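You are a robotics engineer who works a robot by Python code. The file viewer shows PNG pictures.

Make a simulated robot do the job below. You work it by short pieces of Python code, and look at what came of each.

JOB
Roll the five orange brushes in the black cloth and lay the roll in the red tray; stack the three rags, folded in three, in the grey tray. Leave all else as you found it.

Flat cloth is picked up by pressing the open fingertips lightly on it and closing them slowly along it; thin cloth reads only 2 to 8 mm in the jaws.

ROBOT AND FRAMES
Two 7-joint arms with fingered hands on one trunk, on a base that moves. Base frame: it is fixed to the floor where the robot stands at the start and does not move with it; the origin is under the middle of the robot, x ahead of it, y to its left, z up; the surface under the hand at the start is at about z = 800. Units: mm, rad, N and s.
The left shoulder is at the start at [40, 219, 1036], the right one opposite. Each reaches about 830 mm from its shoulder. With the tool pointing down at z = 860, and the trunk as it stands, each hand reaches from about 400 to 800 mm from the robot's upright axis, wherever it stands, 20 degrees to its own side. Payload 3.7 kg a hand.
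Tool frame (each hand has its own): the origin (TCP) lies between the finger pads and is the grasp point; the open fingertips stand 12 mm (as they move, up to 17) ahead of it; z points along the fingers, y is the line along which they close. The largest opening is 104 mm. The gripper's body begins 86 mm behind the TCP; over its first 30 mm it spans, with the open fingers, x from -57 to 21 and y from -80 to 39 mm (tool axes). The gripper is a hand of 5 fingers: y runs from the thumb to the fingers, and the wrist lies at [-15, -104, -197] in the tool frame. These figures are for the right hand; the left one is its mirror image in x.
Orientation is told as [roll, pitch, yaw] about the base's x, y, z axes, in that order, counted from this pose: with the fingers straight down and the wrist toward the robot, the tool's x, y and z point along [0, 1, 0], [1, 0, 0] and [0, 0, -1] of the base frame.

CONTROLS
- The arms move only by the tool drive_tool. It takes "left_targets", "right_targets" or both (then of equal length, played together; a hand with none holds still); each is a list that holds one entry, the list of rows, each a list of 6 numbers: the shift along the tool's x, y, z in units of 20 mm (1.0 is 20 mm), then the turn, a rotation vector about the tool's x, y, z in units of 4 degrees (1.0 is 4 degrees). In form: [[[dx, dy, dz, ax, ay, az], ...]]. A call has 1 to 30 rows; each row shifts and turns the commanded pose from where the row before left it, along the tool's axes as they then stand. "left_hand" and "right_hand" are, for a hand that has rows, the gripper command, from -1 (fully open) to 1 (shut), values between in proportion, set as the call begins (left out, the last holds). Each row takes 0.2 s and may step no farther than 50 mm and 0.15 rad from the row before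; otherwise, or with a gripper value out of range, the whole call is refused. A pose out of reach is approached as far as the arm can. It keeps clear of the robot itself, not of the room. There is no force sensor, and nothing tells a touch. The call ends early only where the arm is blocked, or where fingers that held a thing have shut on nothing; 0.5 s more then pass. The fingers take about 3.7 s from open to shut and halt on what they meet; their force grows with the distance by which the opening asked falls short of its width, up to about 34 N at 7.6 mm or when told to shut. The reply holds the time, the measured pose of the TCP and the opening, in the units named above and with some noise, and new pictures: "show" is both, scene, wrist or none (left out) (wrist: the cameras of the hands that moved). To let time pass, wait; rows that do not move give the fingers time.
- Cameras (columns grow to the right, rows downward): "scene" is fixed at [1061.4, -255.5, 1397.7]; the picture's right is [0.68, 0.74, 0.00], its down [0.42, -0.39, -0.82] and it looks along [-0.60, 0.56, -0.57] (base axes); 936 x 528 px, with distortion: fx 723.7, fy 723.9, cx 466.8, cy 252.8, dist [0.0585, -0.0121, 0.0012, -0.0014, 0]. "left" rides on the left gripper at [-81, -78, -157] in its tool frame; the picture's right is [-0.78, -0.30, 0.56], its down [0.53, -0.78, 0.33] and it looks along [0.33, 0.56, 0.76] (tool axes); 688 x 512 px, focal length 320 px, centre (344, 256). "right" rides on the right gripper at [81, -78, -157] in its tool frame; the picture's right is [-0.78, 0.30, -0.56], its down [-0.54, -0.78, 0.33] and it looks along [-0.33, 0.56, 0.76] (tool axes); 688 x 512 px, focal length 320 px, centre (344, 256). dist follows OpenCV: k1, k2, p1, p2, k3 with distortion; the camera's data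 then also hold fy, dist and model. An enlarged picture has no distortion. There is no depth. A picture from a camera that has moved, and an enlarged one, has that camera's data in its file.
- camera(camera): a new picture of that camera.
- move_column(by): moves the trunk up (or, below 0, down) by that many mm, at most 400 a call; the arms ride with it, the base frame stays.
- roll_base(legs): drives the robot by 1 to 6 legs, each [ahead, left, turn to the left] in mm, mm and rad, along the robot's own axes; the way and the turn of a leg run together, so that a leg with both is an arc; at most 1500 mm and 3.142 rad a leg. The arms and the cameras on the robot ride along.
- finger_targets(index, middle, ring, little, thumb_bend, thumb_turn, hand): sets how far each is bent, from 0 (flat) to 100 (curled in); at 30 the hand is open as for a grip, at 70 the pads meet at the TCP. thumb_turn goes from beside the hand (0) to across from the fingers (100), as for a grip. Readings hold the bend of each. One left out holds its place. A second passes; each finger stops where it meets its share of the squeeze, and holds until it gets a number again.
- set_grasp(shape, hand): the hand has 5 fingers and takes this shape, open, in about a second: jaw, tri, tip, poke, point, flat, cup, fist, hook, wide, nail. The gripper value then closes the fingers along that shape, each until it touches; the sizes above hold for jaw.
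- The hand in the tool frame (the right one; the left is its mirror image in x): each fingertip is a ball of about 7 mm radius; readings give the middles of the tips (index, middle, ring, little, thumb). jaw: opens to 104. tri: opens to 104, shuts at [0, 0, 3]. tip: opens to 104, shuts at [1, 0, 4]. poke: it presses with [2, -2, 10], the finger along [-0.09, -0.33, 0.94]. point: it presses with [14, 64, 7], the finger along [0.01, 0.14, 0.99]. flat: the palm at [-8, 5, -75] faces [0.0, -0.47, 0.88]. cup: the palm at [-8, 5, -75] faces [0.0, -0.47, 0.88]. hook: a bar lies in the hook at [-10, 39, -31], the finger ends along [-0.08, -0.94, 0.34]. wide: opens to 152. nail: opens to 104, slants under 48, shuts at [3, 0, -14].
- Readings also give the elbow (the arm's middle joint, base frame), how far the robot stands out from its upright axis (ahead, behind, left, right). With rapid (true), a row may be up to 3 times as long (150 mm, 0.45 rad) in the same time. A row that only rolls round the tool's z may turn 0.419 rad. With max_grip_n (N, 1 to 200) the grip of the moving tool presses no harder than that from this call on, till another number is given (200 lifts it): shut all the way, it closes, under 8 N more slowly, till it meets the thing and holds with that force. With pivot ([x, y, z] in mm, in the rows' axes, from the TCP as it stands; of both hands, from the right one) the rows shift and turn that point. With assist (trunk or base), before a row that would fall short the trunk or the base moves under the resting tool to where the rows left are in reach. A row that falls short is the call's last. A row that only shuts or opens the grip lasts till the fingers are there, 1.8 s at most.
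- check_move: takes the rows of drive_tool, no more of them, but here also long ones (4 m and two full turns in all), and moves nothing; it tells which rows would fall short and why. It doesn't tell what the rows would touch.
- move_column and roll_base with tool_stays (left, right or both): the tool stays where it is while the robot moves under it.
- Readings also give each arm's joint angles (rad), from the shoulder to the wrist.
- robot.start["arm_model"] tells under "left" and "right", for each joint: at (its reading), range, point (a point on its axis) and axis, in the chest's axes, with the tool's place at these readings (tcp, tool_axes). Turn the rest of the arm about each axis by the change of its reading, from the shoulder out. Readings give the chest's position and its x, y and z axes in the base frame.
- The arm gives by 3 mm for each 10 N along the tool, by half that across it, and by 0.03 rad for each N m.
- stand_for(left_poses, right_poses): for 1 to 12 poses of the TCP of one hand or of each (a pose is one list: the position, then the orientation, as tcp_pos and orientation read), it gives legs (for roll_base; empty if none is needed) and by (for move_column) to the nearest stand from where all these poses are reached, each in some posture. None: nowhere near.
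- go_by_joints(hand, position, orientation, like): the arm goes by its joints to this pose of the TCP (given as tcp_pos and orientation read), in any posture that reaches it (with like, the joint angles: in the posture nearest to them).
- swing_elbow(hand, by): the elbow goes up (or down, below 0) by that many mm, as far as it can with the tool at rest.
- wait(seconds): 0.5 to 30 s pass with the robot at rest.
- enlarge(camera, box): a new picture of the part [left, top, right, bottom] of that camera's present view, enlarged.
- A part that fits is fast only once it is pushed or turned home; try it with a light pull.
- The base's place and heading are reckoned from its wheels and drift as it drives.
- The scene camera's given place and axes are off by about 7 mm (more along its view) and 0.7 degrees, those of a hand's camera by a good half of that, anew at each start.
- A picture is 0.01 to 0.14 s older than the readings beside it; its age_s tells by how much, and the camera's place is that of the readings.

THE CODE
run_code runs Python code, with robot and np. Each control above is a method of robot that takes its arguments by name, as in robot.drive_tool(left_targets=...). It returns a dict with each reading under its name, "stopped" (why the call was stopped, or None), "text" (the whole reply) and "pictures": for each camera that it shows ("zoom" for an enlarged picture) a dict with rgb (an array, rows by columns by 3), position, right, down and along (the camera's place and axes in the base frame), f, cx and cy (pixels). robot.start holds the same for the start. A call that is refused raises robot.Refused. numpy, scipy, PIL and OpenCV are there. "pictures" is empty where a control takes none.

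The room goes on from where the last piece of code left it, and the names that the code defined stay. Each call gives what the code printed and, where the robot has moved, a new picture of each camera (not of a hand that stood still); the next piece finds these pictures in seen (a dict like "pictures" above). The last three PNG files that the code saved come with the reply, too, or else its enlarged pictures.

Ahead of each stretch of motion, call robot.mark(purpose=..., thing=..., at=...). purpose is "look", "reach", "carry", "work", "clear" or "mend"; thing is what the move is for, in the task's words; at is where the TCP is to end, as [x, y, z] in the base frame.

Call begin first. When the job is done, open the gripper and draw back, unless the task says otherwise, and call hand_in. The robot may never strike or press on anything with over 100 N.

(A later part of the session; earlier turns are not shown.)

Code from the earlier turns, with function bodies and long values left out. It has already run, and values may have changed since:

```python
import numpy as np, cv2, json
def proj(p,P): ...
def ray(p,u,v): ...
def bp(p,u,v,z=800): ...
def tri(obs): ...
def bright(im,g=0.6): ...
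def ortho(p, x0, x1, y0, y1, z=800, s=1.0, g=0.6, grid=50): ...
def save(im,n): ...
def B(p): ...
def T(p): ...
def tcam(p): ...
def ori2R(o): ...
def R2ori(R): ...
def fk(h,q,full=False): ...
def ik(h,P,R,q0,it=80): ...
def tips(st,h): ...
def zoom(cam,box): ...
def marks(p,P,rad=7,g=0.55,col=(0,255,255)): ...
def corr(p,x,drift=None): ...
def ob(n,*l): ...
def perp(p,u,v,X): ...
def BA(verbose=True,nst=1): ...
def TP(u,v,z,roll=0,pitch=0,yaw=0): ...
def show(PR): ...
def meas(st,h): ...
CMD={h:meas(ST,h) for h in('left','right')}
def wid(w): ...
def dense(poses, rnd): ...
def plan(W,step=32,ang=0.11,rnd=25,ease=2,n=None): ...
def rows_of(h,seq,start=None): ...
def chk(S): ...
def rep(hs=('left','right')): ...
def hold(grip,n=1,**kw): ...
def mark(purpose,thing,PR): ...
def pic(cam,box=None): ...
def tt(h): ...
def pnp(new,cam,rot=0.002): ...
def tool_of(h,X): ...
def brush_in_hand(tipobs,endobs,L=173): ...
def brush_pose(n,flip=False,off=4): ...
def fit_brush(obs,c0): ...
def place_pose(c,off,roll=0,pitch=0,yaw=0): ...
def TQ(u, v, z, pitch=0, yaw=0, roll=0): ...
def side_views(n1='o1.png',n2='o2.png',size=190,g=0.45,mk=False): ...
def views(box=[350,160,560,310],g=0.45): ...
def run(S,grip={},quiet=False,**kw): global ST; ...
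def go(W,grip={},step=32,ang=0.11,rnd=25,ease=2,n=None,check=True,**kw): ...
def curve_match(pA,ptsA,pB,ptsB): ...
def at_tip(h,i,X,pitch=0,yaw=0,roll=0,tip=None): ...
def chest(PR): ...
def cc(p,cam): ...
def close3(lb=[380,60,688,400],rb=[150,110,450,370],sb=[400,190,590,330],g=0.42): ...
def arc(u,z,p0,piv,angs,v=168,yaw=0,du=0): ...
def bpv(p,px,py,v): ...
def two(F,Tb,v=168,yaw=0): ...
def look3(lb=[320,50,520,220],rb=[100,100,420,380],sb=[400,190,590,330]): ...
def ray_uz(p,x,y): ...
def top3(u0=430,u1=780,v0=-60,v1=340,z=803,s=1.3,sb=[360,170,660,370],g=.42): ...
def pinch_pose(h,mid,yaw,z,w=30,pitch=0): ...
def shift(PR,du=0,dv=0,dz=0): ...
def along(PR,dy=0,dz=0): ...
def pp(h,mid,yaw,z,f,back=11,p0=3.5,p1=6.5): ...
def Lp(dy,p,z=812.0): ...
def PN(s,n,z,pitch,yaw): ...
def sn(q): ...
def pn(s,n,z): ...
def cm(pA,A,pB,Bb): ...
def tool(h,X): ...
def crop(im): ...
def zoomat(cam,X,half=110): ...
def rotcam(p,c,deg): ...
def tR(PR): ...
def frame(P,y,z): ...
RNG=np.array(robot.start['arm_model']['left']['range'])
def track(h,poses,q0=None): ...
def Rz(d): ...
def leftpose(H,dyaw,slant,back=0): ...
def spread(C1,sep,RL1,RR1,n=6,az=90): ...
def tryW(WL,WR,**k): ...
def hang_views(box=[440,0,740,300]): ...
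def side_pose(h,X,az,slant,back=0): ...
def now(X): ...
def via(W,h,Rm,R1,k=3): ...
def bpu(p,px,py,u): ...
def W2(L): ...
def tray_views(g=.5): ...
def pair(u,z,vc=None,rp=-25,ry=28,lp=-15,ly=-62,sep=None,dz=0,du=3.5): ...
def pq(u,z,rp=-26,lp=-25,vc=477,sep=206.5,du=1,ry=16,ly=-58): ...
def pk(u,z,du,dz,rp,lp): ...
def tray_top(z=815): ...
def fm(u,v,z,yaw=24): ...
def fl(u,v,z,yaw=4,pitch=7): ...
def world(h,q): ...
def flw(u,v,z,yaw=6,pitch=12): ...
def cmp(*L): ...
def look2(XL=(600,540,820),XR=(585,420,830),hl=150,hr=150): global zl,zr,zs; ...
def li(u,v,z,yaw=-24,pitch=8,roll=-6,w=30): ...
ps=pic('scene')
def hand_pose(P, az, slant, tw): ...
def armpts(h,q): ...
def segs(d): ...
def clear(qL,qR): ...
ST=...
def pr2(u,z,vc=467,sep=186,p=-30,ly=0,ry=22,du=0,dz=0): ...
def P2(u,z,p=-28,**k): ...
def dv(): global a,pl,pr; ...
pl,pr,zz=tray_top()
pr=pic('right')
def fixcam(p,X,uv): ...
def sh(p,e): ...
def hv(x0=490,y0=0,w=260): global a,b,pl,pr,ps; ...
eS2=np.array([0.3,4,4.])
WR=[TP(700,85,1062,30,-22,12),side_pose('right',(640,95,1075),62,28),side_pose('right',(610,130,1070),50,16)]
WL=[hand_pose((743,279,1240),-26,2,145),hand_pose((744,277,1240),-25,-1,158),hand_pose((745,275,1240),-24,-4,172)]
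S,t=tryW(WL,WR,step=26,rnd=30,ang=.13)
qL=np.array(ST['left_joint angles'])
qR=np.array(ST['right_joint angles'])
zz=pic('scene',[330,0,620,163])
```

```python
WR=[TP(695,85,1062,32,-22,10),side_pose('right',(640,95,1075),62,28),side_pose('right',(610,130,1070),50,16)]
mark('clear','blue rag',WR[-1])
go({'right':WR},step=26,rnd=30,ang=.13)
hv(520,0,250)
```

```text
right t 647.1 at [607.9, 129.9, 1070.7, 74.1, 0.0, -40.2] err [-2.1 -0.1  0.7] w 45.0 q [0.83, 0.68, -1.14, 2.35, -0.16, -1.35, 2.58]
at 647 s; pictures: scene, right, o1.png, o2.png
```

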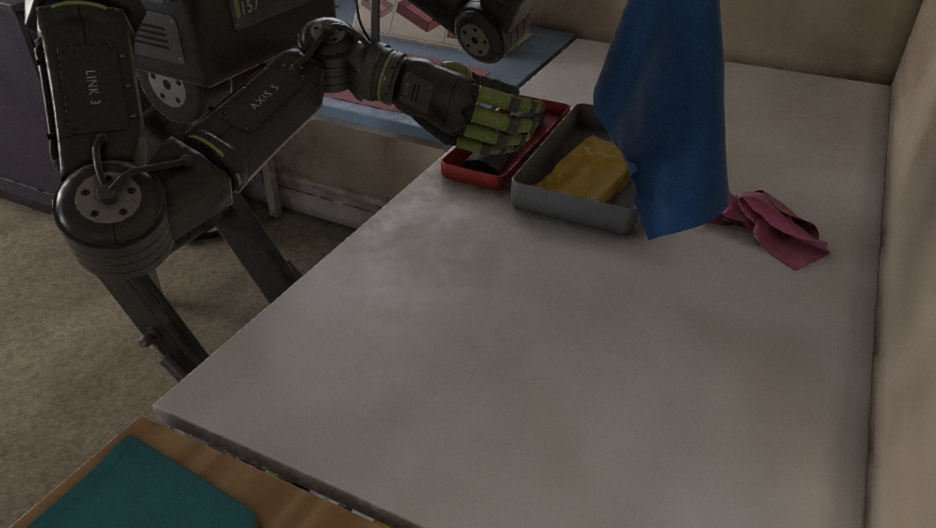

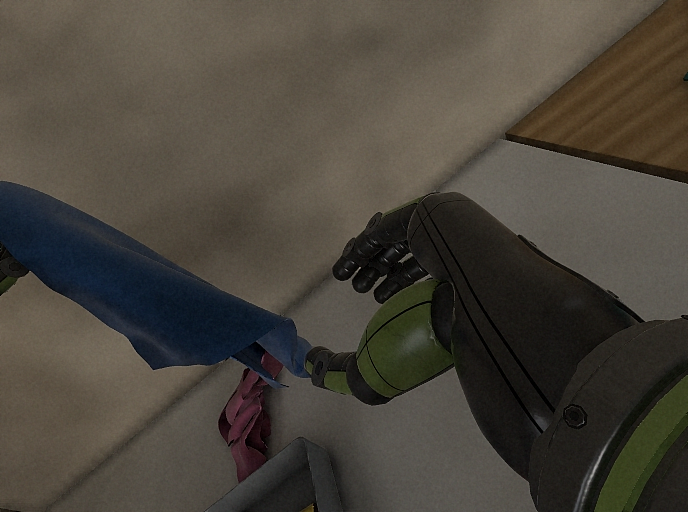

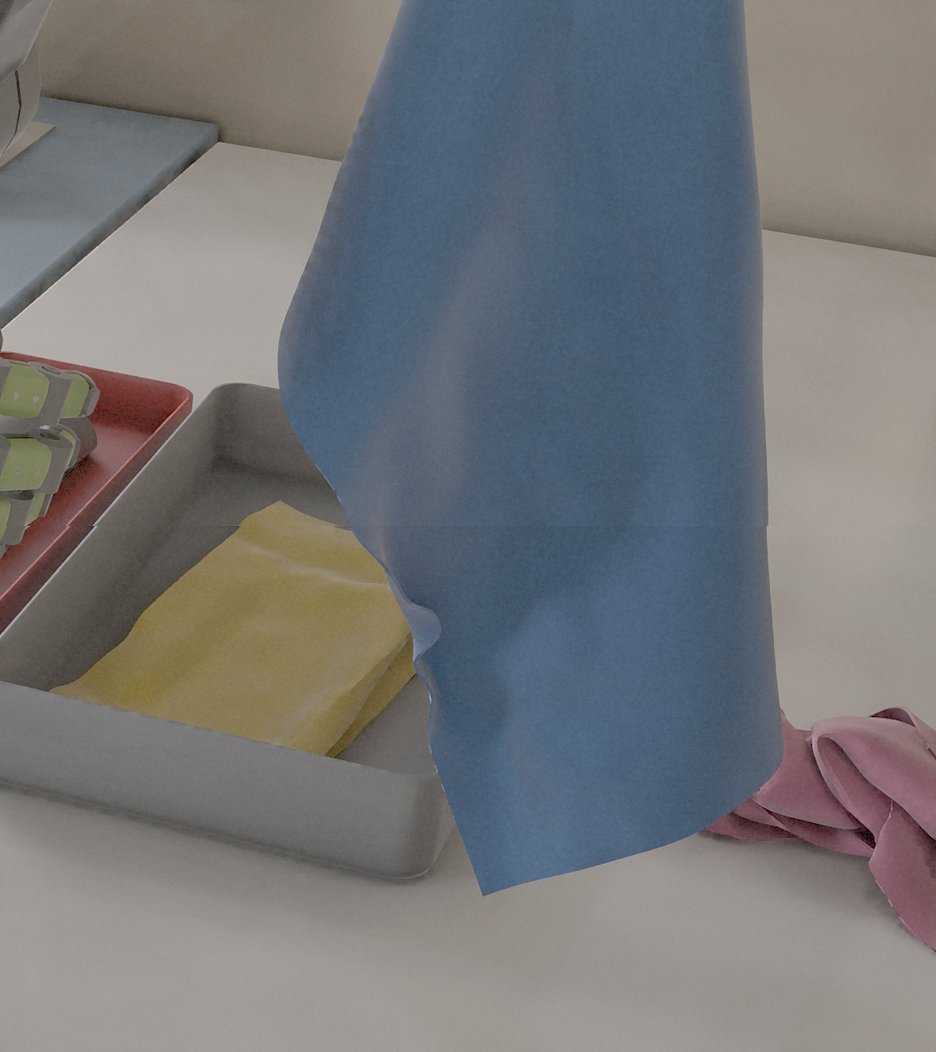

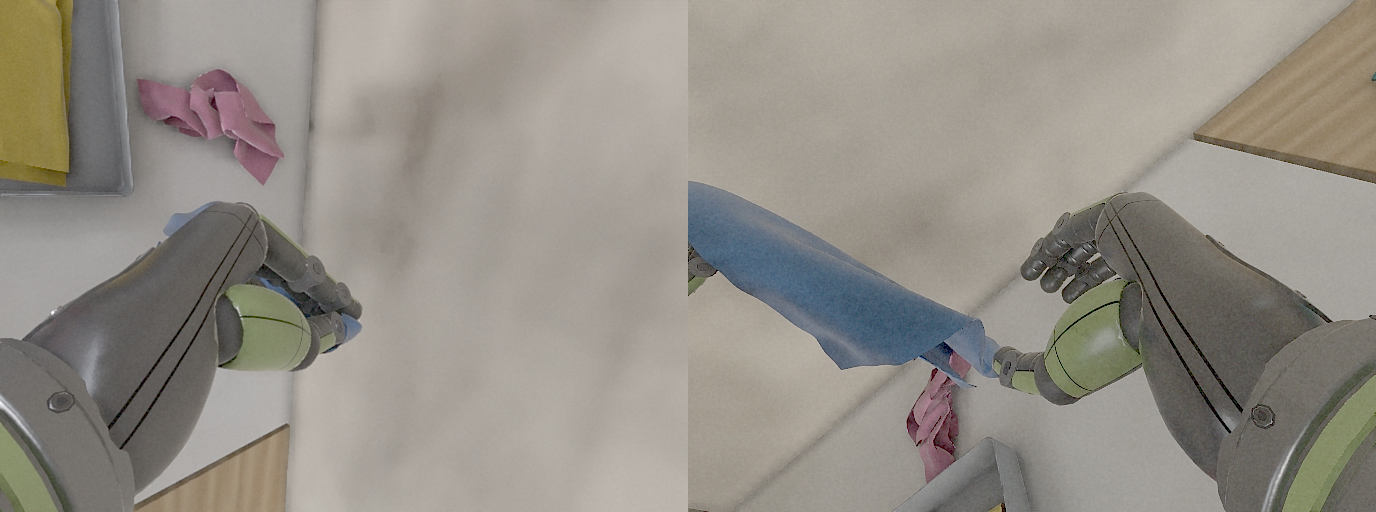

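```python
print(tri([(pr,153,369),(pl,165,232)]))
W=[hand_pose((748,268,1240),-22,-4,174)]
S=plan({'left':W},ang=.13,ease=1);t=chk(S)['text'];print(t[:100],len(S['left']))
if t.startswith('every'):
    mark('work','blue rag',W[-1])
    run(S);robot.wait(seconds=1.5)
    hv(520,0,250)
```

```text
(array([ 693.84259428,  306.43640508, 1082.2500206 ]), [1.6, 1.6])
every row is in reach
left fingertips at the last pose, as now bent (base frame): [[613.0, 514.0, 12 6
left t 649.4 at [745.4, 268.6, 1240.8, -125.5, 82.6, 32.9] err [-2.6  0.6  0.8] w 0.0 q [1.04, -0.14, -0.12, 1.79, 0.13, -1.83, 3.01]
at 653 s; pictures: scene, left, o1.png, o2.png
```

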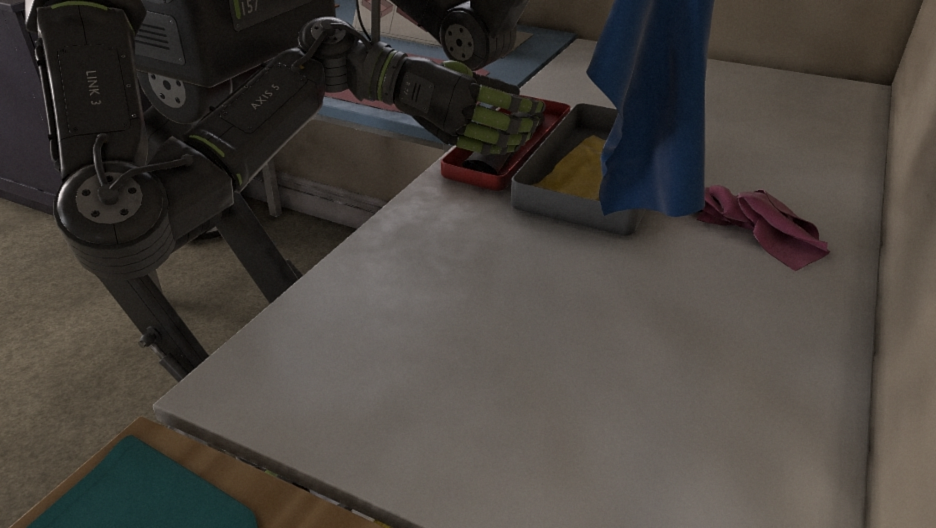

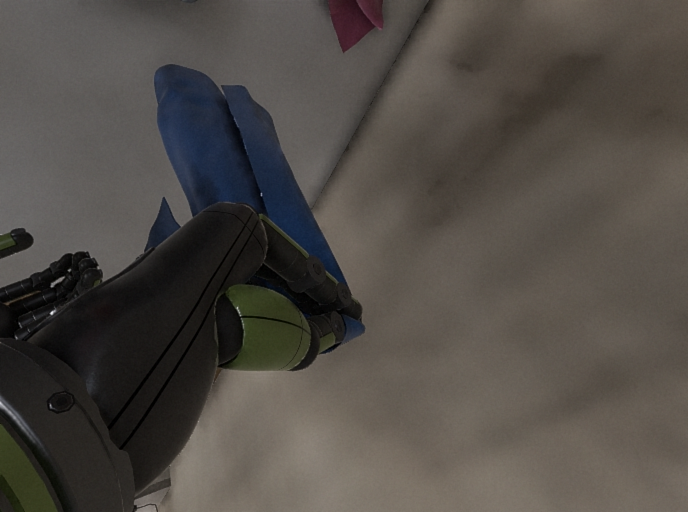

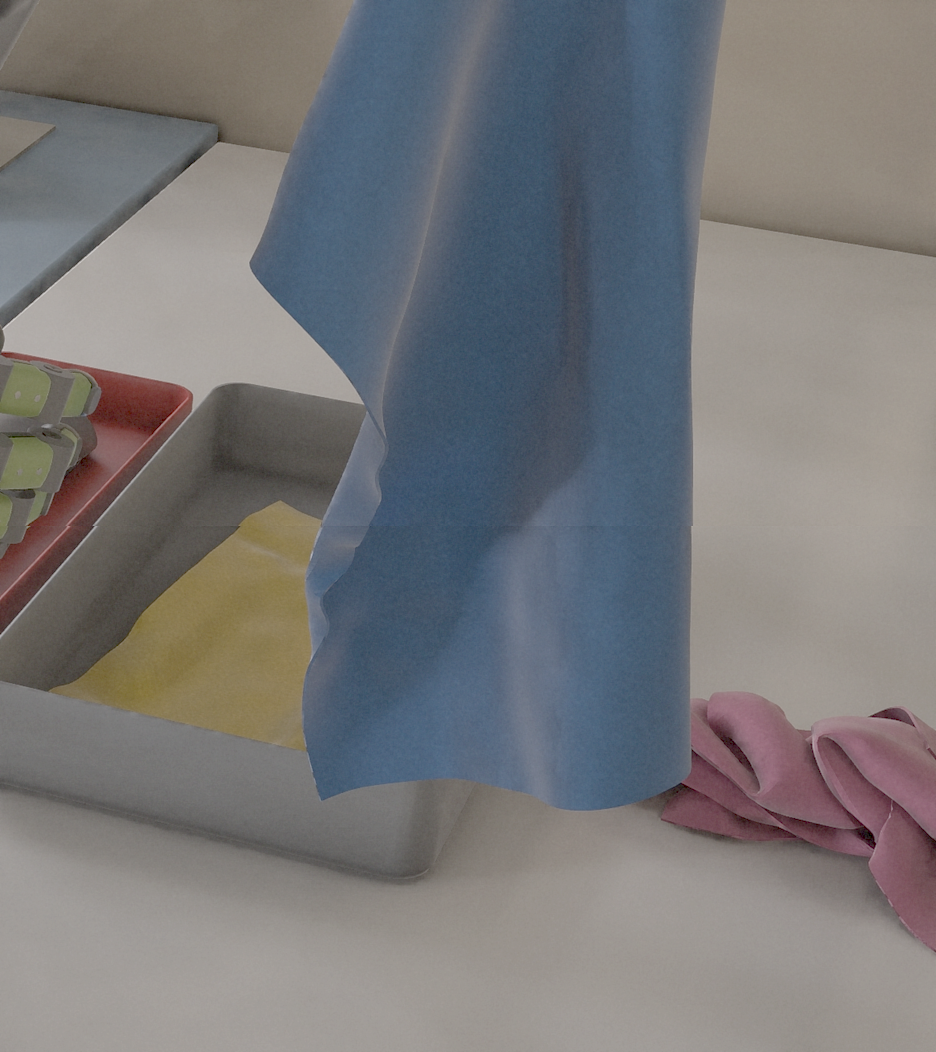

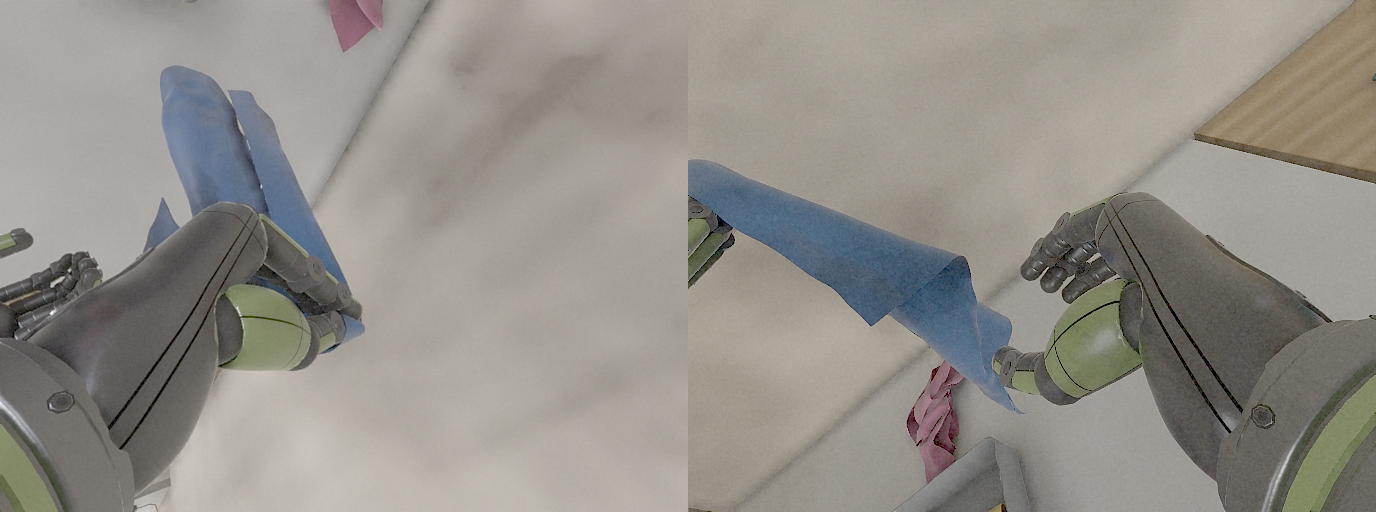

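```python
pl=pic('left');pr=pic('right');a=pic('scene',[560,10,700,140])
zr=pic('right',[110,215,310,364]);zl=pic('left',[120,175,220,250])
save(np.hstack([bright(zl['rgb'],.42),bright(zr['rgb'],.42)]),'o2.png');save(bright(a['rgb'],.42),'o1.png');print(a['rgb'].shape)
print(tri([(pr,183,326),(pl,163,198)]))
```

```text
(526, 936, 3)
(array([ 670.70384561,  237.10605879, 1104.78231621]), [2.0, 2.0])
at 654 s; pictures: o2.png, o1.png
```

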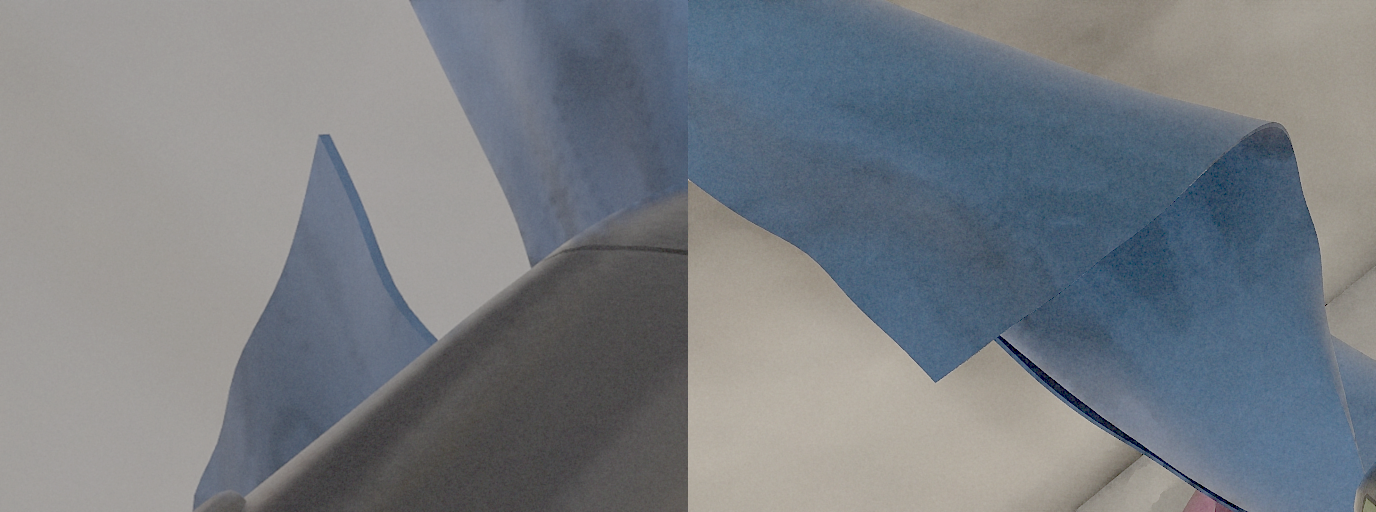

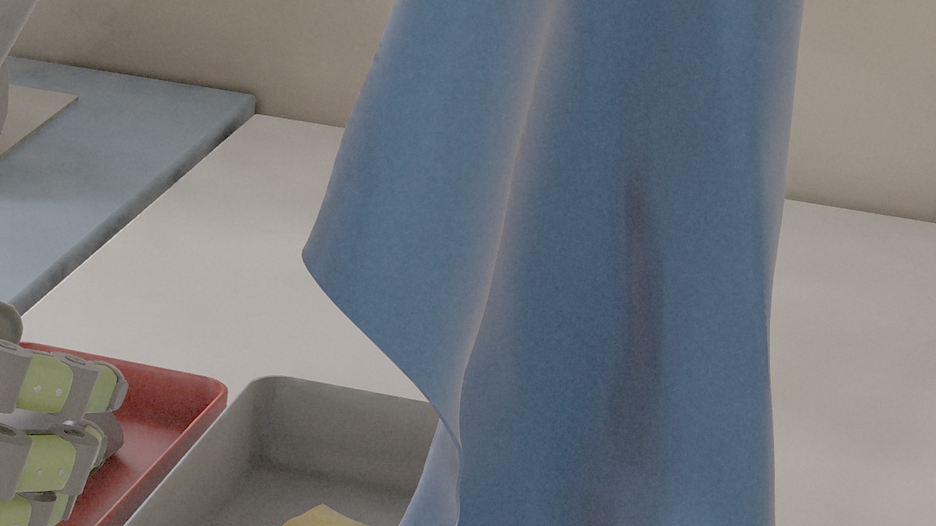

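```python
print(tri([(zr,248,382),(zl,323,134)]))
print('short');Es=curve_match(zl,[(300,210),(275,290),(240,360),(222,430),(195,500)],zr,[(248,382),(205,335),(160,295),(118,252),(60,220),(0,180),(-60,140)])
print('long');El=curve_match(zl,[(355,200),(385,275),(435,340)],zr,[(248,382),(310,337),(400,272),(500,187),(570,127)])
for P,az,sl,tw in [((760,300,1240),-5,-4,174),((770,340,1240),5,-4,170),((780,380,1240),15,-4,168),((760,300,1240),-10,-10,185),((760,300,1240),-15,-15,195),((770,340,1240),0,-15,185),((770,340,1240),10,-15,175),((770,300,1260),0,-25,190)]:
    S=plan({'left':[hand_pose(P,az,sl,tw)]});q,w,mg=track('left',S['left']);print(P,az,sl,tw,q.round(2),round(w,3),chk(S)['text'][:70].split('\n')[0])
```

```text
(array([ 673.07819226,  239.7355564 , 1103.95920273]), [1.7, 1.7])
short
[ 671.3  236.2 1114.8] [0.1, 0.1]
[ 668.7  232.3 1123.4] [0.1, 0.1]
[ 665.5  228.7 1130.5] [0.0, 0.0]
[ 663.7  225.6 1137.4] [0.1, 0.1]
[ 661.3  222.2 1144. ] [0.0, 0.0]
long
[ 680.6  224.6 1097.5] [0.1, 0.1]
[ 687.1  210.  1092.9] [0.0, 0.0]
[ 695.9  196.4 1088.6] [0.1, 0.1]
(760, 300, 1240) -5 -4 174 [ 1.04 -0.34 -0.01  1.73 -0.34 -1.77  2.97] 0.0 every row is in reach
(770, 340, 1240) 5 -4 170 [ 1.06 -0.36  0.03  1.66 -0.55 -1.7   2.97] 0.0 every row is in reach
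(780, 380, 1240) 15 -4 168 [ 1.1  -0.37  0.1   1.59 -0.71 -1.63  2.97] 0.033 left hand would fall short: row 9 (row 9: the arm would meet the robot
(760, 300, 1240) -10 -10 185 [ 0.99 -0.35  0.11  1.81 -0.13 -1.69  2.97] 0.0 every row is in reach
(760, 300, 1240) -15 -15 195 [ 0.97 -0.34  0.22  1.83  0.1  -1.65  2.97] 0.001 every row is in reach
(770, 340, 1240) 0 -15 185 [ 0.95 -0.37  0.15  1.82 -0.26 -1.53  2.97] 0.017 left hand would fall short: row 7 (row 7: the arm would meet the robot
(770, 340, 1240) 10 -15 175 [ 0.93 -0.37  0.05  1.79 -0.52 -1.49  2.97] 0.092 left hand would fall short: row 6, 7, 8 (row 6: the arm would meet the
(770, 300, 1260) 0 -25 190 [ 0.87 -0.37  0.12  1.85 -0.12 -1.33  2.97] 0.096 left hand would fall short: row 5, 6 (row 5: the arm would meet the ro
at 654 s; pictures: scene
```

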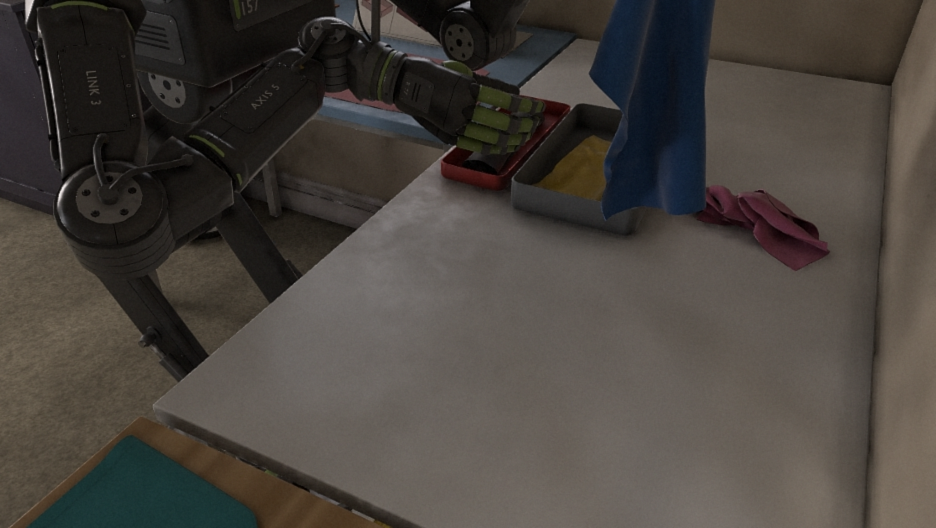

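```python
print('long');El=curve_match(zl,[(300,210),(275,290),(240,360),(222,430),(195,500)],zr,[(248,382),(310,337),(400,272),(500,187),(570,127)])
print('short');Es=curve_match(zl,[(355,200),(385,275),(435,340)],zr,[(248,382),(205,335),(160,295),(118,252),(60,220),(0,180),(-60,140)])
print('long, scene');curve_match(sh(a,eS2),[(305,265),(340,310),(400,368),(440,420)],zr,[(248,382),(310,337),(400,272),(500,187),(570,127),(600,140),(630,250)])
```

```text
long
[ 674.9  224.2 1100.1] [0.1, 0.1]
[ 674.5  211.2 1099.1] [0.1, 0.1]
[ 672.7  199.7 1098.9] [0.1, 0.1]
[ 672.4  188.4 1099. ] [0.1, 0.1]
[ 671.1  176.7 1099.5] [0.1, 0.1]
short
[ 675.9  238.9 1115.5] [0.1, 0.1]
[ 677.7  237.8 1125.8] [0.0, 0.0]
[ 681.2  237.5 1134.9] [0.0, 0.0]
long, scene
[ 674.5  169.8 1097.8] [0.0, 0.0]
[ 689.3  158.6 1091.3] [0.0, 0.0]
[ 708.2  158.5 1078.1] [0.0, 0.0]
[ 719.6  165.4 1062.3] [0.0, 0.0]
at 654 s; pictures: none, as the robot has not moved
```

```python
res=[]
for P in [(760,280,1240),(800,280,1240),(800,330,1240)]:
  for az in (-45,-30,-15):
    for sl in (-10,-22,-34):
      best=None
      for tw in (200,215,230,245,260):
        mid=hand_pose((np.array(P)+[748,268,1240])/2,(az-22)/2-4,(sl-4)/2-3,(tw+174)/2)
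        S=plan({'left':[mid,hand_pose(P,az,sl,tw)]},ang=.15,ease=0);q,w,mg=track('left',S['left'])
        if w<.004 and q[1]>-.36: best=(az+tw,P,az,sl,tw,q.round(2).tolist())
        else: break
      if best: res.append(best)
for r in sorted(res,key=lambda r:-r[0])[:16]: print(r)
```

```text
(230, (800, 280, 1240), -30, -34, 260, [1.19, -0.32, 0.94, 1.13, 0.99, -1.7, 2.97])
(230, (800, 330, 1240), -30, -22, 260, [1.47, -0.31, 1.38, 1.15, 0.42, -1.96, 2.97])
(230, (800, 330, 1240), -30, -34, 260, [1.23, -0.22, 1.02, 1.07, 0.97, -1.79, 2.97])
(230, (800, 330, 1240), -15, -34, 245, [1.01, -0.32, 0.7, 1.48, 0.91, -1.46, 2.95])
(215, (800, 280, 1240), -45, -22, 260, [1.47, -0.19, 1.31, 0.78, 0.51, -1.96, 2.97])
(215, (800, 280, 1240), -45, -34, 260, [1.29, -0.09, 0.84, 0.68, 1.16, -1.79, 2.91])
(215, (800, 330, 1240), -45, -34, 260, [1.33, 0.03, 0.87, 0.55, 1.16, -1.84, 2.89])
(215, (800, 330, 1240), -30, -10, 245, [1.49, -0.32, 1.19, 1.22, 0.21, -1.97, 2.97])
(200, (760, 280, 1240), -45, -34, 245, [1.13, -0.22, 0.75, 1.17, 1.13, -1.84, 2.96])
(200, (760, 280, 1240), -30, -34, 230, [0.95, -0.32, 0.56, 1.58, 0.92, -1.59, 2.91])
(200, (800, 280, 1240), -45, -10, 245, [1.49, -0.21, 1.09, 0.88, 0.38, -1.98, 2.97])
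(200, (800, 280, 1240), -30, -22, 230, [1.13, -0.3, 0.63, 1.39, 0.69, -1.67, 2.97])
(200, (800, 280, 1240), -15, -34, 215, [0.86, -0.33, 0.32, 1.66, 0.58, -1.2, 2.9])
(200, (800, 330, 1240), -45, -22, 245, [1.32, -0.01, 0.75, 0.82, 0.98, -1.87, 2.97])
(200, (800, 330, 1240), -15, -22, 215, [1.02, -0.3, 0.47, 1.64, 0.42, -1.52, 2.97])
(185, (760, 280, 1240), -45, -22, 230, [1.16, -0.21, 0.65, 1.31, 0.89, -1.9, 2.97])
at 654 s; pictures: none, as the robot has not moved
```

```python
hv(470,0,320)
save(bright(ps['rgb'],.6),'o3.png')
print(show(meas(ST,'left')),show(meas(ST,'right')),ST['left_joint angles'],ST['right_joint angles'])
print(RNG)
print(T(ps['position']))
```

```text
[745.4, 268.6, 1240.8, -125.5, 82.6, 32.9] [608.4, 130.5, 1071.2, 74.1, 0.0, -40.1] [1.045, -0.136, -0.119, 1.791, 0.129, -1.833, 3.012] [0.833, 0.675, -1.14, 2.349, -0.154, -1.356, 2.581]
[[-1.15192  2.96706]
 [-0.40143  2.56563]
 [-2.56563  2.56563]
 [ 0.03491  2.51327]
 [-2.86234  2.86234]
 [-2.00713  2.00713]
 [-3.00197  3.00197]]
[ 649.26013184 -879.29017153 1394.59563431]
at 654 s; pictures: o1.png, o2.png, o3.png
```

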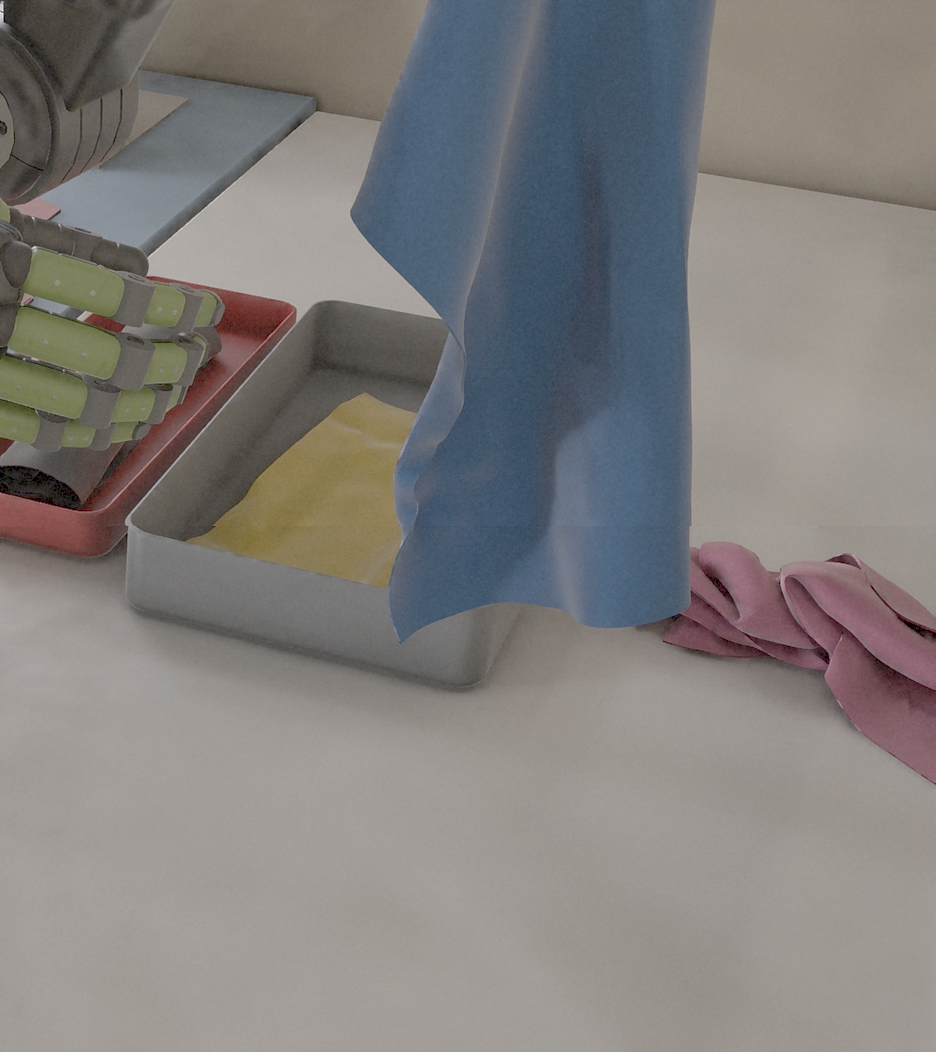

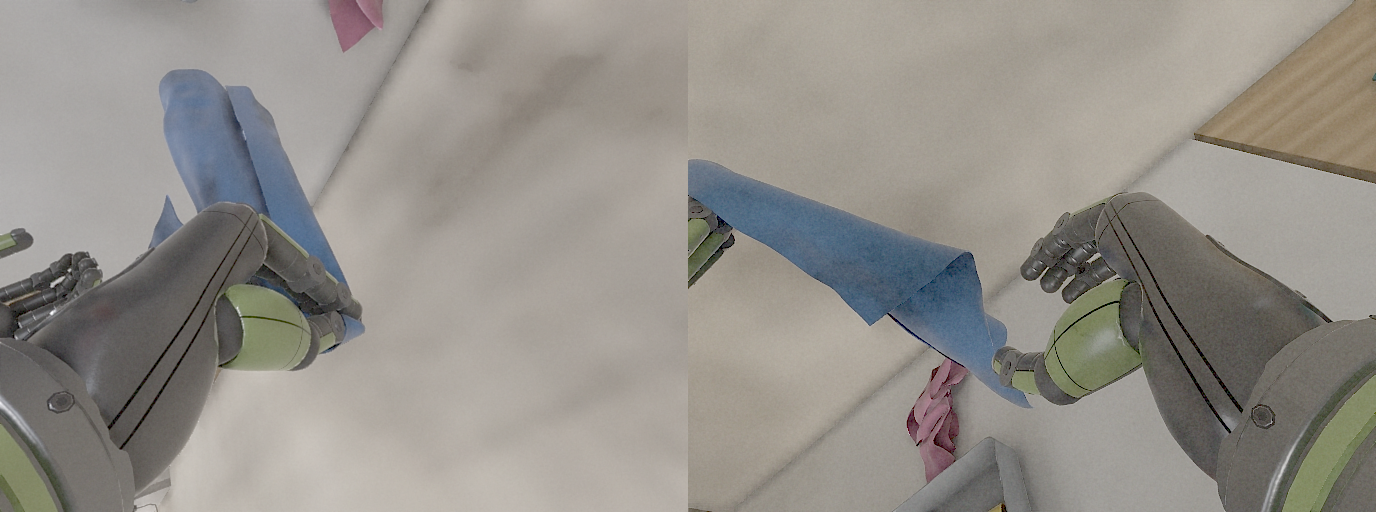

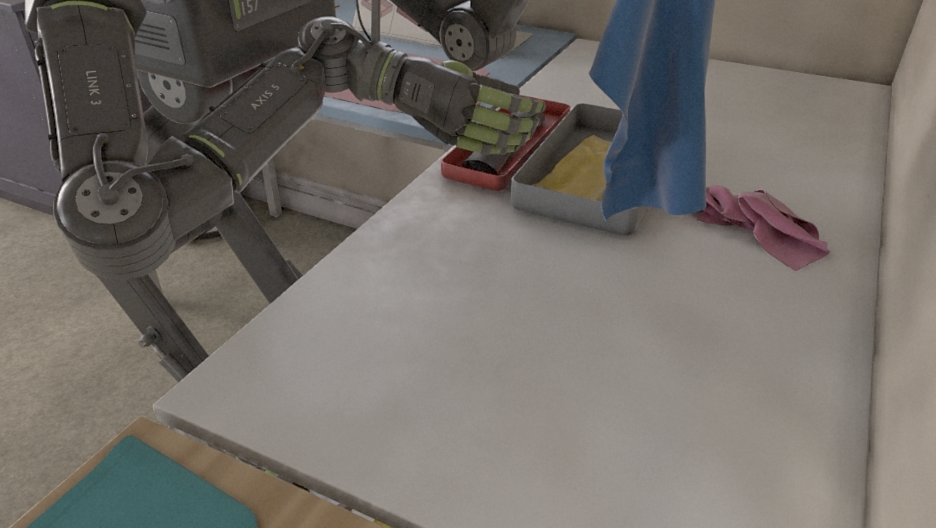

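```python
cands={'A':[hand_pose((800,280,1240),-30,-22,230)],
'B':[hand_pose((800,280,1240),-15,-34,215)],
'C':[hand_pose((800,330,1240),-15,-34,245)],
'D':[hand_pose((800,280,1240),-30,-34,260)],
'E':[hand_pose((760,300,1240),-15,-15,195)],
'F':[hand_pose((760,300,1240),-15,-15,195),hand_pose((800,330,1240),-15,-34,245)],
'G':[hand_pose((770,340,1240),5,-4,170),hand_pose((770,340,1240),25,-4,175)],
'H':[hand_pose((770,340,1240),5,-4,170),hand_pose((770,400,1240),40,-4,175)],
}
for k,W in cands.items():
    S=plan({'left':W});t=chk(S)['text'];q,w,mg=track('left',S['left'])
    print(k,len(S['left']),t[:260].replace('\n',' | '),np.round(q,2),round(w,2),round(mg,2))
```

```text
A 12 every row is in reach | left fingertips at the last pose, as now bent (base frame): [[660.0, 538.0, 1236.0], [656.0, 525.0, 1247.0], [642.0, 520.0, 1261.0], [626.0, 512.0, 1265.0], [654.0, 536.0, 1245.0]] [ 1.13 -0.3   0.63  1.39  0.69 -1.67  2.97] 0.0 0.03
B 10 every row is in reach | left fingertips at the last pose, as now bent (base frame): [[659.0, 541.0, 1239.0], [659.0, 525.0, 1245.0], [646.0, 513.0, 1254.0], [634.0, 499.0, 1253.0], [653.0, 535.0, 1245.0]] [ 0.86 -0.34  0.32  1.66  0.57 -1.2   2.89] 0.0 0.03
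C 14 every row is in reach | left fingertips at the last pose, as now bent (base frame): [[644.0, 585.0, 1237.0], [639.0, 574.0, 1250.0], [623.0, 570.0, 1262.0], [607.0, 561.0, 1265.0], [636.0, 584.0, 1245.0]] [ 1.01 -0.32  0.71  1.48  0.9  -1.46  2.95] 0.0 0.03
D 17 every row is in reach | left fingertips at the last pose, as now bent (base frame): [[660.0, 534.0, 1237.0], [652.0, 528.0, 1252.0], [637.0, 534.0, 1264.0], [619.0, 533.0, 1268.0], [653.0, 537.0, 1245.0]] [ 1.19 -0.32  0.94  1.13  0.99 -1.7   2.97] 0.0 0.03
E 6 every row is in reach | left fingertips at the last pose, as now bent (base frame): [[613.0, 548.0, 1238.0], [616.0, 531.0, 1239.0], [609.0, 514.0, 1248.0], [598.0, 499.0, 1246.0], [610.0, 539.0, 1244.0]] [ 0.97 -0.34  0.22  1.83  0.1  -1.65  2.97] 0.0 0.03
F 15 every row is in reach | left fingertips at the last pose, as now bent (base frame): [[643.0, 585.0, 1237.0], [638.0, 574.0, 1250.0], [623.0, 570.0, 1262.0], [607.0, 561.0, 1265.0], [636.0, 584.0, 1245.0]] [ 1.04 -0.36  0.77  1.48  0.85 -1.5   2.92] 0.0 0.03
G 10 left hand would fall short: row 7, 8, 9 (row 7: the arm would meet the robot's body; short by 1.0 mm and 0.105 rad; another posture of the arm reaches the last pose; with assist the robot looks for a place from which the rows are in reach) | left fingertips at t [ 1.09 -0.37  0.07  1.68 -0.71 -1.73  2.97] 0.26 0.03
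H 12 left hand would fall short: row 6, 7, 8, 9, 10, 11, 12 (row 6: the arm would meet the robot's body; short by 4.0 mm and 0.035 rad; another posture of the arm reaches the last pose; with assist the robot looks for a place from which the rows are in reach) | left  [ 1.14 -0.37  0.18  1.65 -0.91 -1.7   2.97] 0.33 0.03
at 654 s; pictures: scene
```

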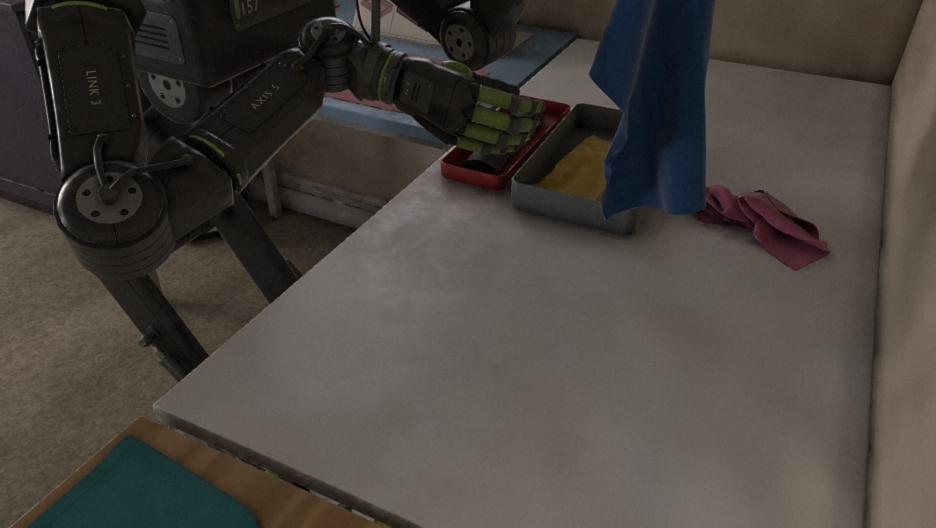

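```python
res=[]
for u,v,z in [(790,280,1250),(790,250,1250),(770,280,1260),(800,300,1260)]:
  for az in (-40,-30,-15):
    for sl in (-10,-22,-34):
      for tw in (225,240,255,270):
        W=hand_pose((u,v,z),az,sl,tw);S=plan({'left':[W]});q,w,mg=track('left',S['left'])
        if w>0.01: continue
        Pg=np.array([u-55,v-15,z-125]);SR=plan({'right':[side_pose('right',Pg,32,13)]});qr,wr,mr=track('right',SR['right'])
        ap=armpts('left',q)
        res.append((az+tw,u,v,z,az,sl,tw,round(wr,2),clear(q,qr)[0],ap['cam'].round().tolist(),ap['el'].round().tolist()))
for r in sorted(res,key=lambda r:-r[0]): print(r)
```

```text
(240, 800, 300, 1260, -30, -34, 270, np.float64(0.0), (66, 'fa', 'fa'), [766.0, 410.0, 1105.0], [464.0, 307.0, 1152.0])
(230, 790, 280, 1250, -40, -34, 270, np.float64(0.0), (90, 'fa', 'fa'), [775.0, 394.0, 1095.0], [469.0, 328.0, 1153.0])
(230, 790, 250, 1250, -40, -34, 270, np.float64(0.0), (102, 'fa', 'fa'), [775.0, 364.0, 1095.0], [464.0, 308.0, 1147.0])
(230, 800, 300, 1260, -40, -34, 270, np.float64(0.0), (100, 'fa', 'fa'), [785.0, 414.0, 1105.0], [475.0, 356.0, 1159.0])
(225, 790, 280, 1250, -30, -34, 255, np.float64(0.0), (94, 'fa', 'fa'), [754.0, 412.0, 1114.0], [445.0, 297.0, 1092.0])
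(225, 800, 300, 1260, -30, -34, 255, np.float64(0.0), (94, 'fa', 'fa'), [764.0, 432.0, 1124.0], [455.0, 317.0, 1102.0])
(225, 800, 300, 1260, -15, -34, 240, np.float64(0.0), (95, 'fa', 'fa'), [719.0, 434.0, 1146.0], [423.0, 289.0, 1050.0])
(215, 790, 280, 1250, -40, -22, 255, np.float64(0.0), (78, 'fa', 'fa'), [758.0, 433.0, 1137.0], [467.0, 312.0, 1167.0])
(215, 790, 280, 1250, -40, -34, 255, np.float64(0.0), (115, 'fa', 'fa'), [777.0, 417.0, 1114.0], [460.0, 338.0, 1102.0])
(215, 790, 250, 1250, -40, -34, 255, np.float64(0.0), (126, 'fa', 'fa'), [777.0, 387.0, 1114.0], [455.0, 319.0, 1099.0])
(215, 770, 280, 1260, -40, -34, 255, np.float64(0.0), (76, 'fa', 'fa'), [757.0, 416.0, 1124.0], [458.0, 304.0, 1125.0])
(215, 800, 300, 1260, -40, -22, 255, np.float64(0.0), (84, 'fa', 'fa'), [767.0, 453.0, 1147.0], [473.0, 336.0, 1176.0])
(215, 800, 300, 1260, -40, -34, 255, np.float64(0.0), (117, 'fa', 'fa'), [787.0, 437.0, 1124.0], [467.0, 361.0, 1116.0])
(210, 790, 280, 1250, -30, -34, 240, np.float64(0.0), (114, 'fa', 'fa'), [746.0, 430.0, 1136.0], [437.0, 309.0, 1064.0])
(210, 790, 280, 1250, -15, -34, 225, np.float64(0.0), (99, 'fa', 'fa'), [695.0, 422.0, 1160.0], [405.0, 285.0, 1023.0])
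(210, 790, 250, 1250, -30, -34, 240, np.float64(0.0), (123, 'fa', 'fa'), [746.0, 400.0, 1136.0], [431.0, 292.0, 1062.0])
(210, 770, 280, 1260, -30, -34, 240, np.float64(0.0), (110, 'fa', 'fa'), [726.0, 430.0, 1146.0], [433.0, 297.0, 1062.0])
(210, 800, 300, 1260, -30, -22, 240, np.float64(0.0), (72, 'fa', 'fa'), [738.0, 460.0, 1172.0], [458.0, 302.0, 1127.0])
(210, 800, 300, 1260, -30, -34, 240, np.float64(0.0), (111, 'fa', 'fa'), [756.0, 450.0, 1146.0], [448.0, 326.0, 1077.0])
(210, 800, 300, 1260, -15, -34, 225, np.float64(0.0), (93, 'fa', 'fa'), [705.0, 442.0, 1170.0], [418.0, 295.0, 1036.0])
(200, 790, 280, 1250, -40, -22, 240, np.float64(0.0), (96, 'fa', 'fa'), [757.0, 449.0, 1162.0], [462.0, 324.0, 1122.0])
(200, 790, 280, 1250, -40, -34, 240, np.float64(0.0), (120, 'fa', 'fa'), [773.0, 435.0, 1136.0], [454.0, 336.0, 1086.0])
(200, 790, 250, 1250, -40, -22, 240, np.float64(0.0), (106, 'fa', 'fa'), [757.0, 419.0, 1162.0], [456.0, 304.0, 1120.0])
(200, 790, 250, 1250, -40, -34, 240, np.float64(0.0), (133, 'fa', 'fa'), [773.0, 405.0, 1136.0], [448.0, 318.0, 1083.0])
(200, 770, 280, 1260, -40, -22, 240, np.float64(0.0), (69, 'fa', 'fa'), [737.0, 449.0, 1172.0], [459.0, 300.0, 1134.0])
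(200, 770, 280, 1260, -40, -34, 240, np.float64(0.0), (115, 'fa', 'fa'), [753.0, 435.0, 1146.0], [449.0, 323.0, 1082.0])
(200, 800, 300, 1260, -40, -10, 240, np.float64(0.0), (85, 'fa', 'fa'), [755.0, 479.0, 1202.0], [474.0, 336.0, 1185.0])
(200, 800, 300, 1260, -40, -22, 240, np.float64(0.0), (101, 'fa', 'fa'), [767.0, 469.0, 1172.0], [469.0, 348.0, 1131.0])
(200, 800, 300, 1260, -40, -34, 240, np.float64(0.0), (118, 'fa', 'fa'), [783.0, 455.0, 1146.0], [462.0, 355.0, 1101.0])
(195, 790, 280, 1250, -30, -10, 225, np.float64(0.0), (69, 'fa', 'fa'), [715.0, 456.0, 1221.0], [455.0, 290.0, 1132.0])
(195, 790, 280, 1250, -30, -22, 225, np.float64(0.0), (99, 'fa', 'fa'), [721.0, 450.0, 1189.0], [443.0, 307.0, 1079.0])
(195, 790, 280, 1250, -30, -34, 225, np.float64(0.0), (119, 'fa', 'fa'), [735.0, 442.0, 1160.0], [430.0, 313.0, 1048.0])
(195, 790, 250, 1250, -30, -22, 225, np.float64(0.0), (108, 'fa', 'fa'), [721.0, 420.0, 1189.0], [437.0, 288.0, 1079.0])
(195, 790, 250, 1250, -30, -34, 225, np.float64(0.0), (129, 'fa', 'fa'), [735.0, 412.0, 1160.0], [424.0, 297.0, 1045.0])
(195, 770, 280, 1260, -30, -22, 225, np.float64(0.0), (84, 'fa', 'fa'), [701.0, 450.0, 1199.0], [440.0, 289.0, 1086.0])
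(195, 770, 280, 1260, -30, -34, 225, np.float64(0.0), (117, 'fa', 'fa'), [715.0, 442.0, 1170.0], [426.0, 304.0, 1045.0])
(195, 800, 300, 1260, -30, -10, 225, np.float64(0.0), (68, 'fa', 'fa'), [723.0, 475.0, 1231.0], [462.0, 307.0, 1143.0])
(195, 800, 300, 1260, -30, -22, 225, np.float64(0.0), (100, 'fa', 'fa'), [731.0, 470.0, 1199.0], [453.0, 328.0, 1089.0])
(195, 800, 300, 1260, -30, -34, 225, np.float64(0.0), (115, 'fa', 'fa'), [745.0, 462.0, 1170.0], [441.0, 328.0, 1061.0])
(185, 790, 280, 1250, -40, -10, 225, np.float64(0.0), (96, 'fa', 'fa'), [744.0, 465.0, 1221.0], [467.0, 332.0, 1134.0])
(185, 790, 280, 1250, -40, -22, 225, np.float64(0.0), (118, 'fa', 'fa'), [751.0, 459.0, 1189.0], [457.0, 340.0, 1093.0])
(185, 790, 280, 1250, -40, -34, 225, np.float64(0.0), (126, 'fa', 'fa'), [763.0, 449.0, 1160.0], [446.0, 334.0, 1069.0])
(185, 790, 250, 1250, -40, -10, 225, np.float64(0.0), (106, 'fa', 'fa'), [744.0, 435.0, 1221.0], [461.0, 309.0, 1134.0])
(185, 790, 250, 1250, -40, -22, 225, np.float64(0.0), (131, 'fa', 'fa'), [751.0, 429.0, 1189.0], [452.0, 323.0, 1089.0])
(185, 790, 250, 1250, -40, -34, 225, np.float64(0.0), (138, 'fa', 'fa'), [763.0, 419.0, 1160.0], [441.0, 318.0, 1066.0])
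(185, 770, 280, 1260, -40, -22, 225, np.float64(0.0), (112, 'fa', 'fa'), [731.0, 459.0, 1199.0], [454.0, 330.0, 1090.0])
(185, 770, 280, 1260, -40, -34, 225, np.float64(0.0), (123, 'fa', 'fa'), [743.0, 449.0, 1170.0], [442.0, 324.0, 1065.0])
(185, 800, 300, 1260, -40, -10, 225, np.float64(0.0), (102, 'fa', 'fa'), [754.0, 485.0, 1231.0], [473.0, 356.0, 1145.0])
(185, 800, 300, 1260, -40, -22, 225, np.float64(0.0), (115, 'fa', 'fa'), [761.0, 479.0, 1199.0], [464.0, 357.0, 1108.0])
(185, 800, 300, 1260, -40, -34, 225, np.float64(0.0), (122, 'fa', 'fa'), [773.0, 469.0, 1170.0], [455.0, 351.0, 1084.0])
at 654 s; pictures: none, as the robot has not moved
```

```python
W=hand_pose((795,268,1250),-30,-34,255)
S=plan({'left':[W]},step=28,ang=0.09);q,w,mg=track('left',S['left']);print(w,mg,clear(q,ST['right_joint angles']))
mark('work','blue rag',W)
go({'left':[W]},step=28,ang=0.09)
robot.wait(seconds=1.0)
hv(470,0,320)
```

```text
0.0006068514349519393 0.029999999999999805 [(229, 'fa', 'hand'), (229, 'ua', 'hand')]
left t 657.8 at [792.8, 268.6, 1251.2, 125.2, 12.1, -111.2] err [-2.2  0.6  1.2] w 0.0 q [1.11, -0.33, 0.76, 1.24, 1.05, -1.62, 3.01]
at 661 s; pictures: scene, left, o1.png, o2.png
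```

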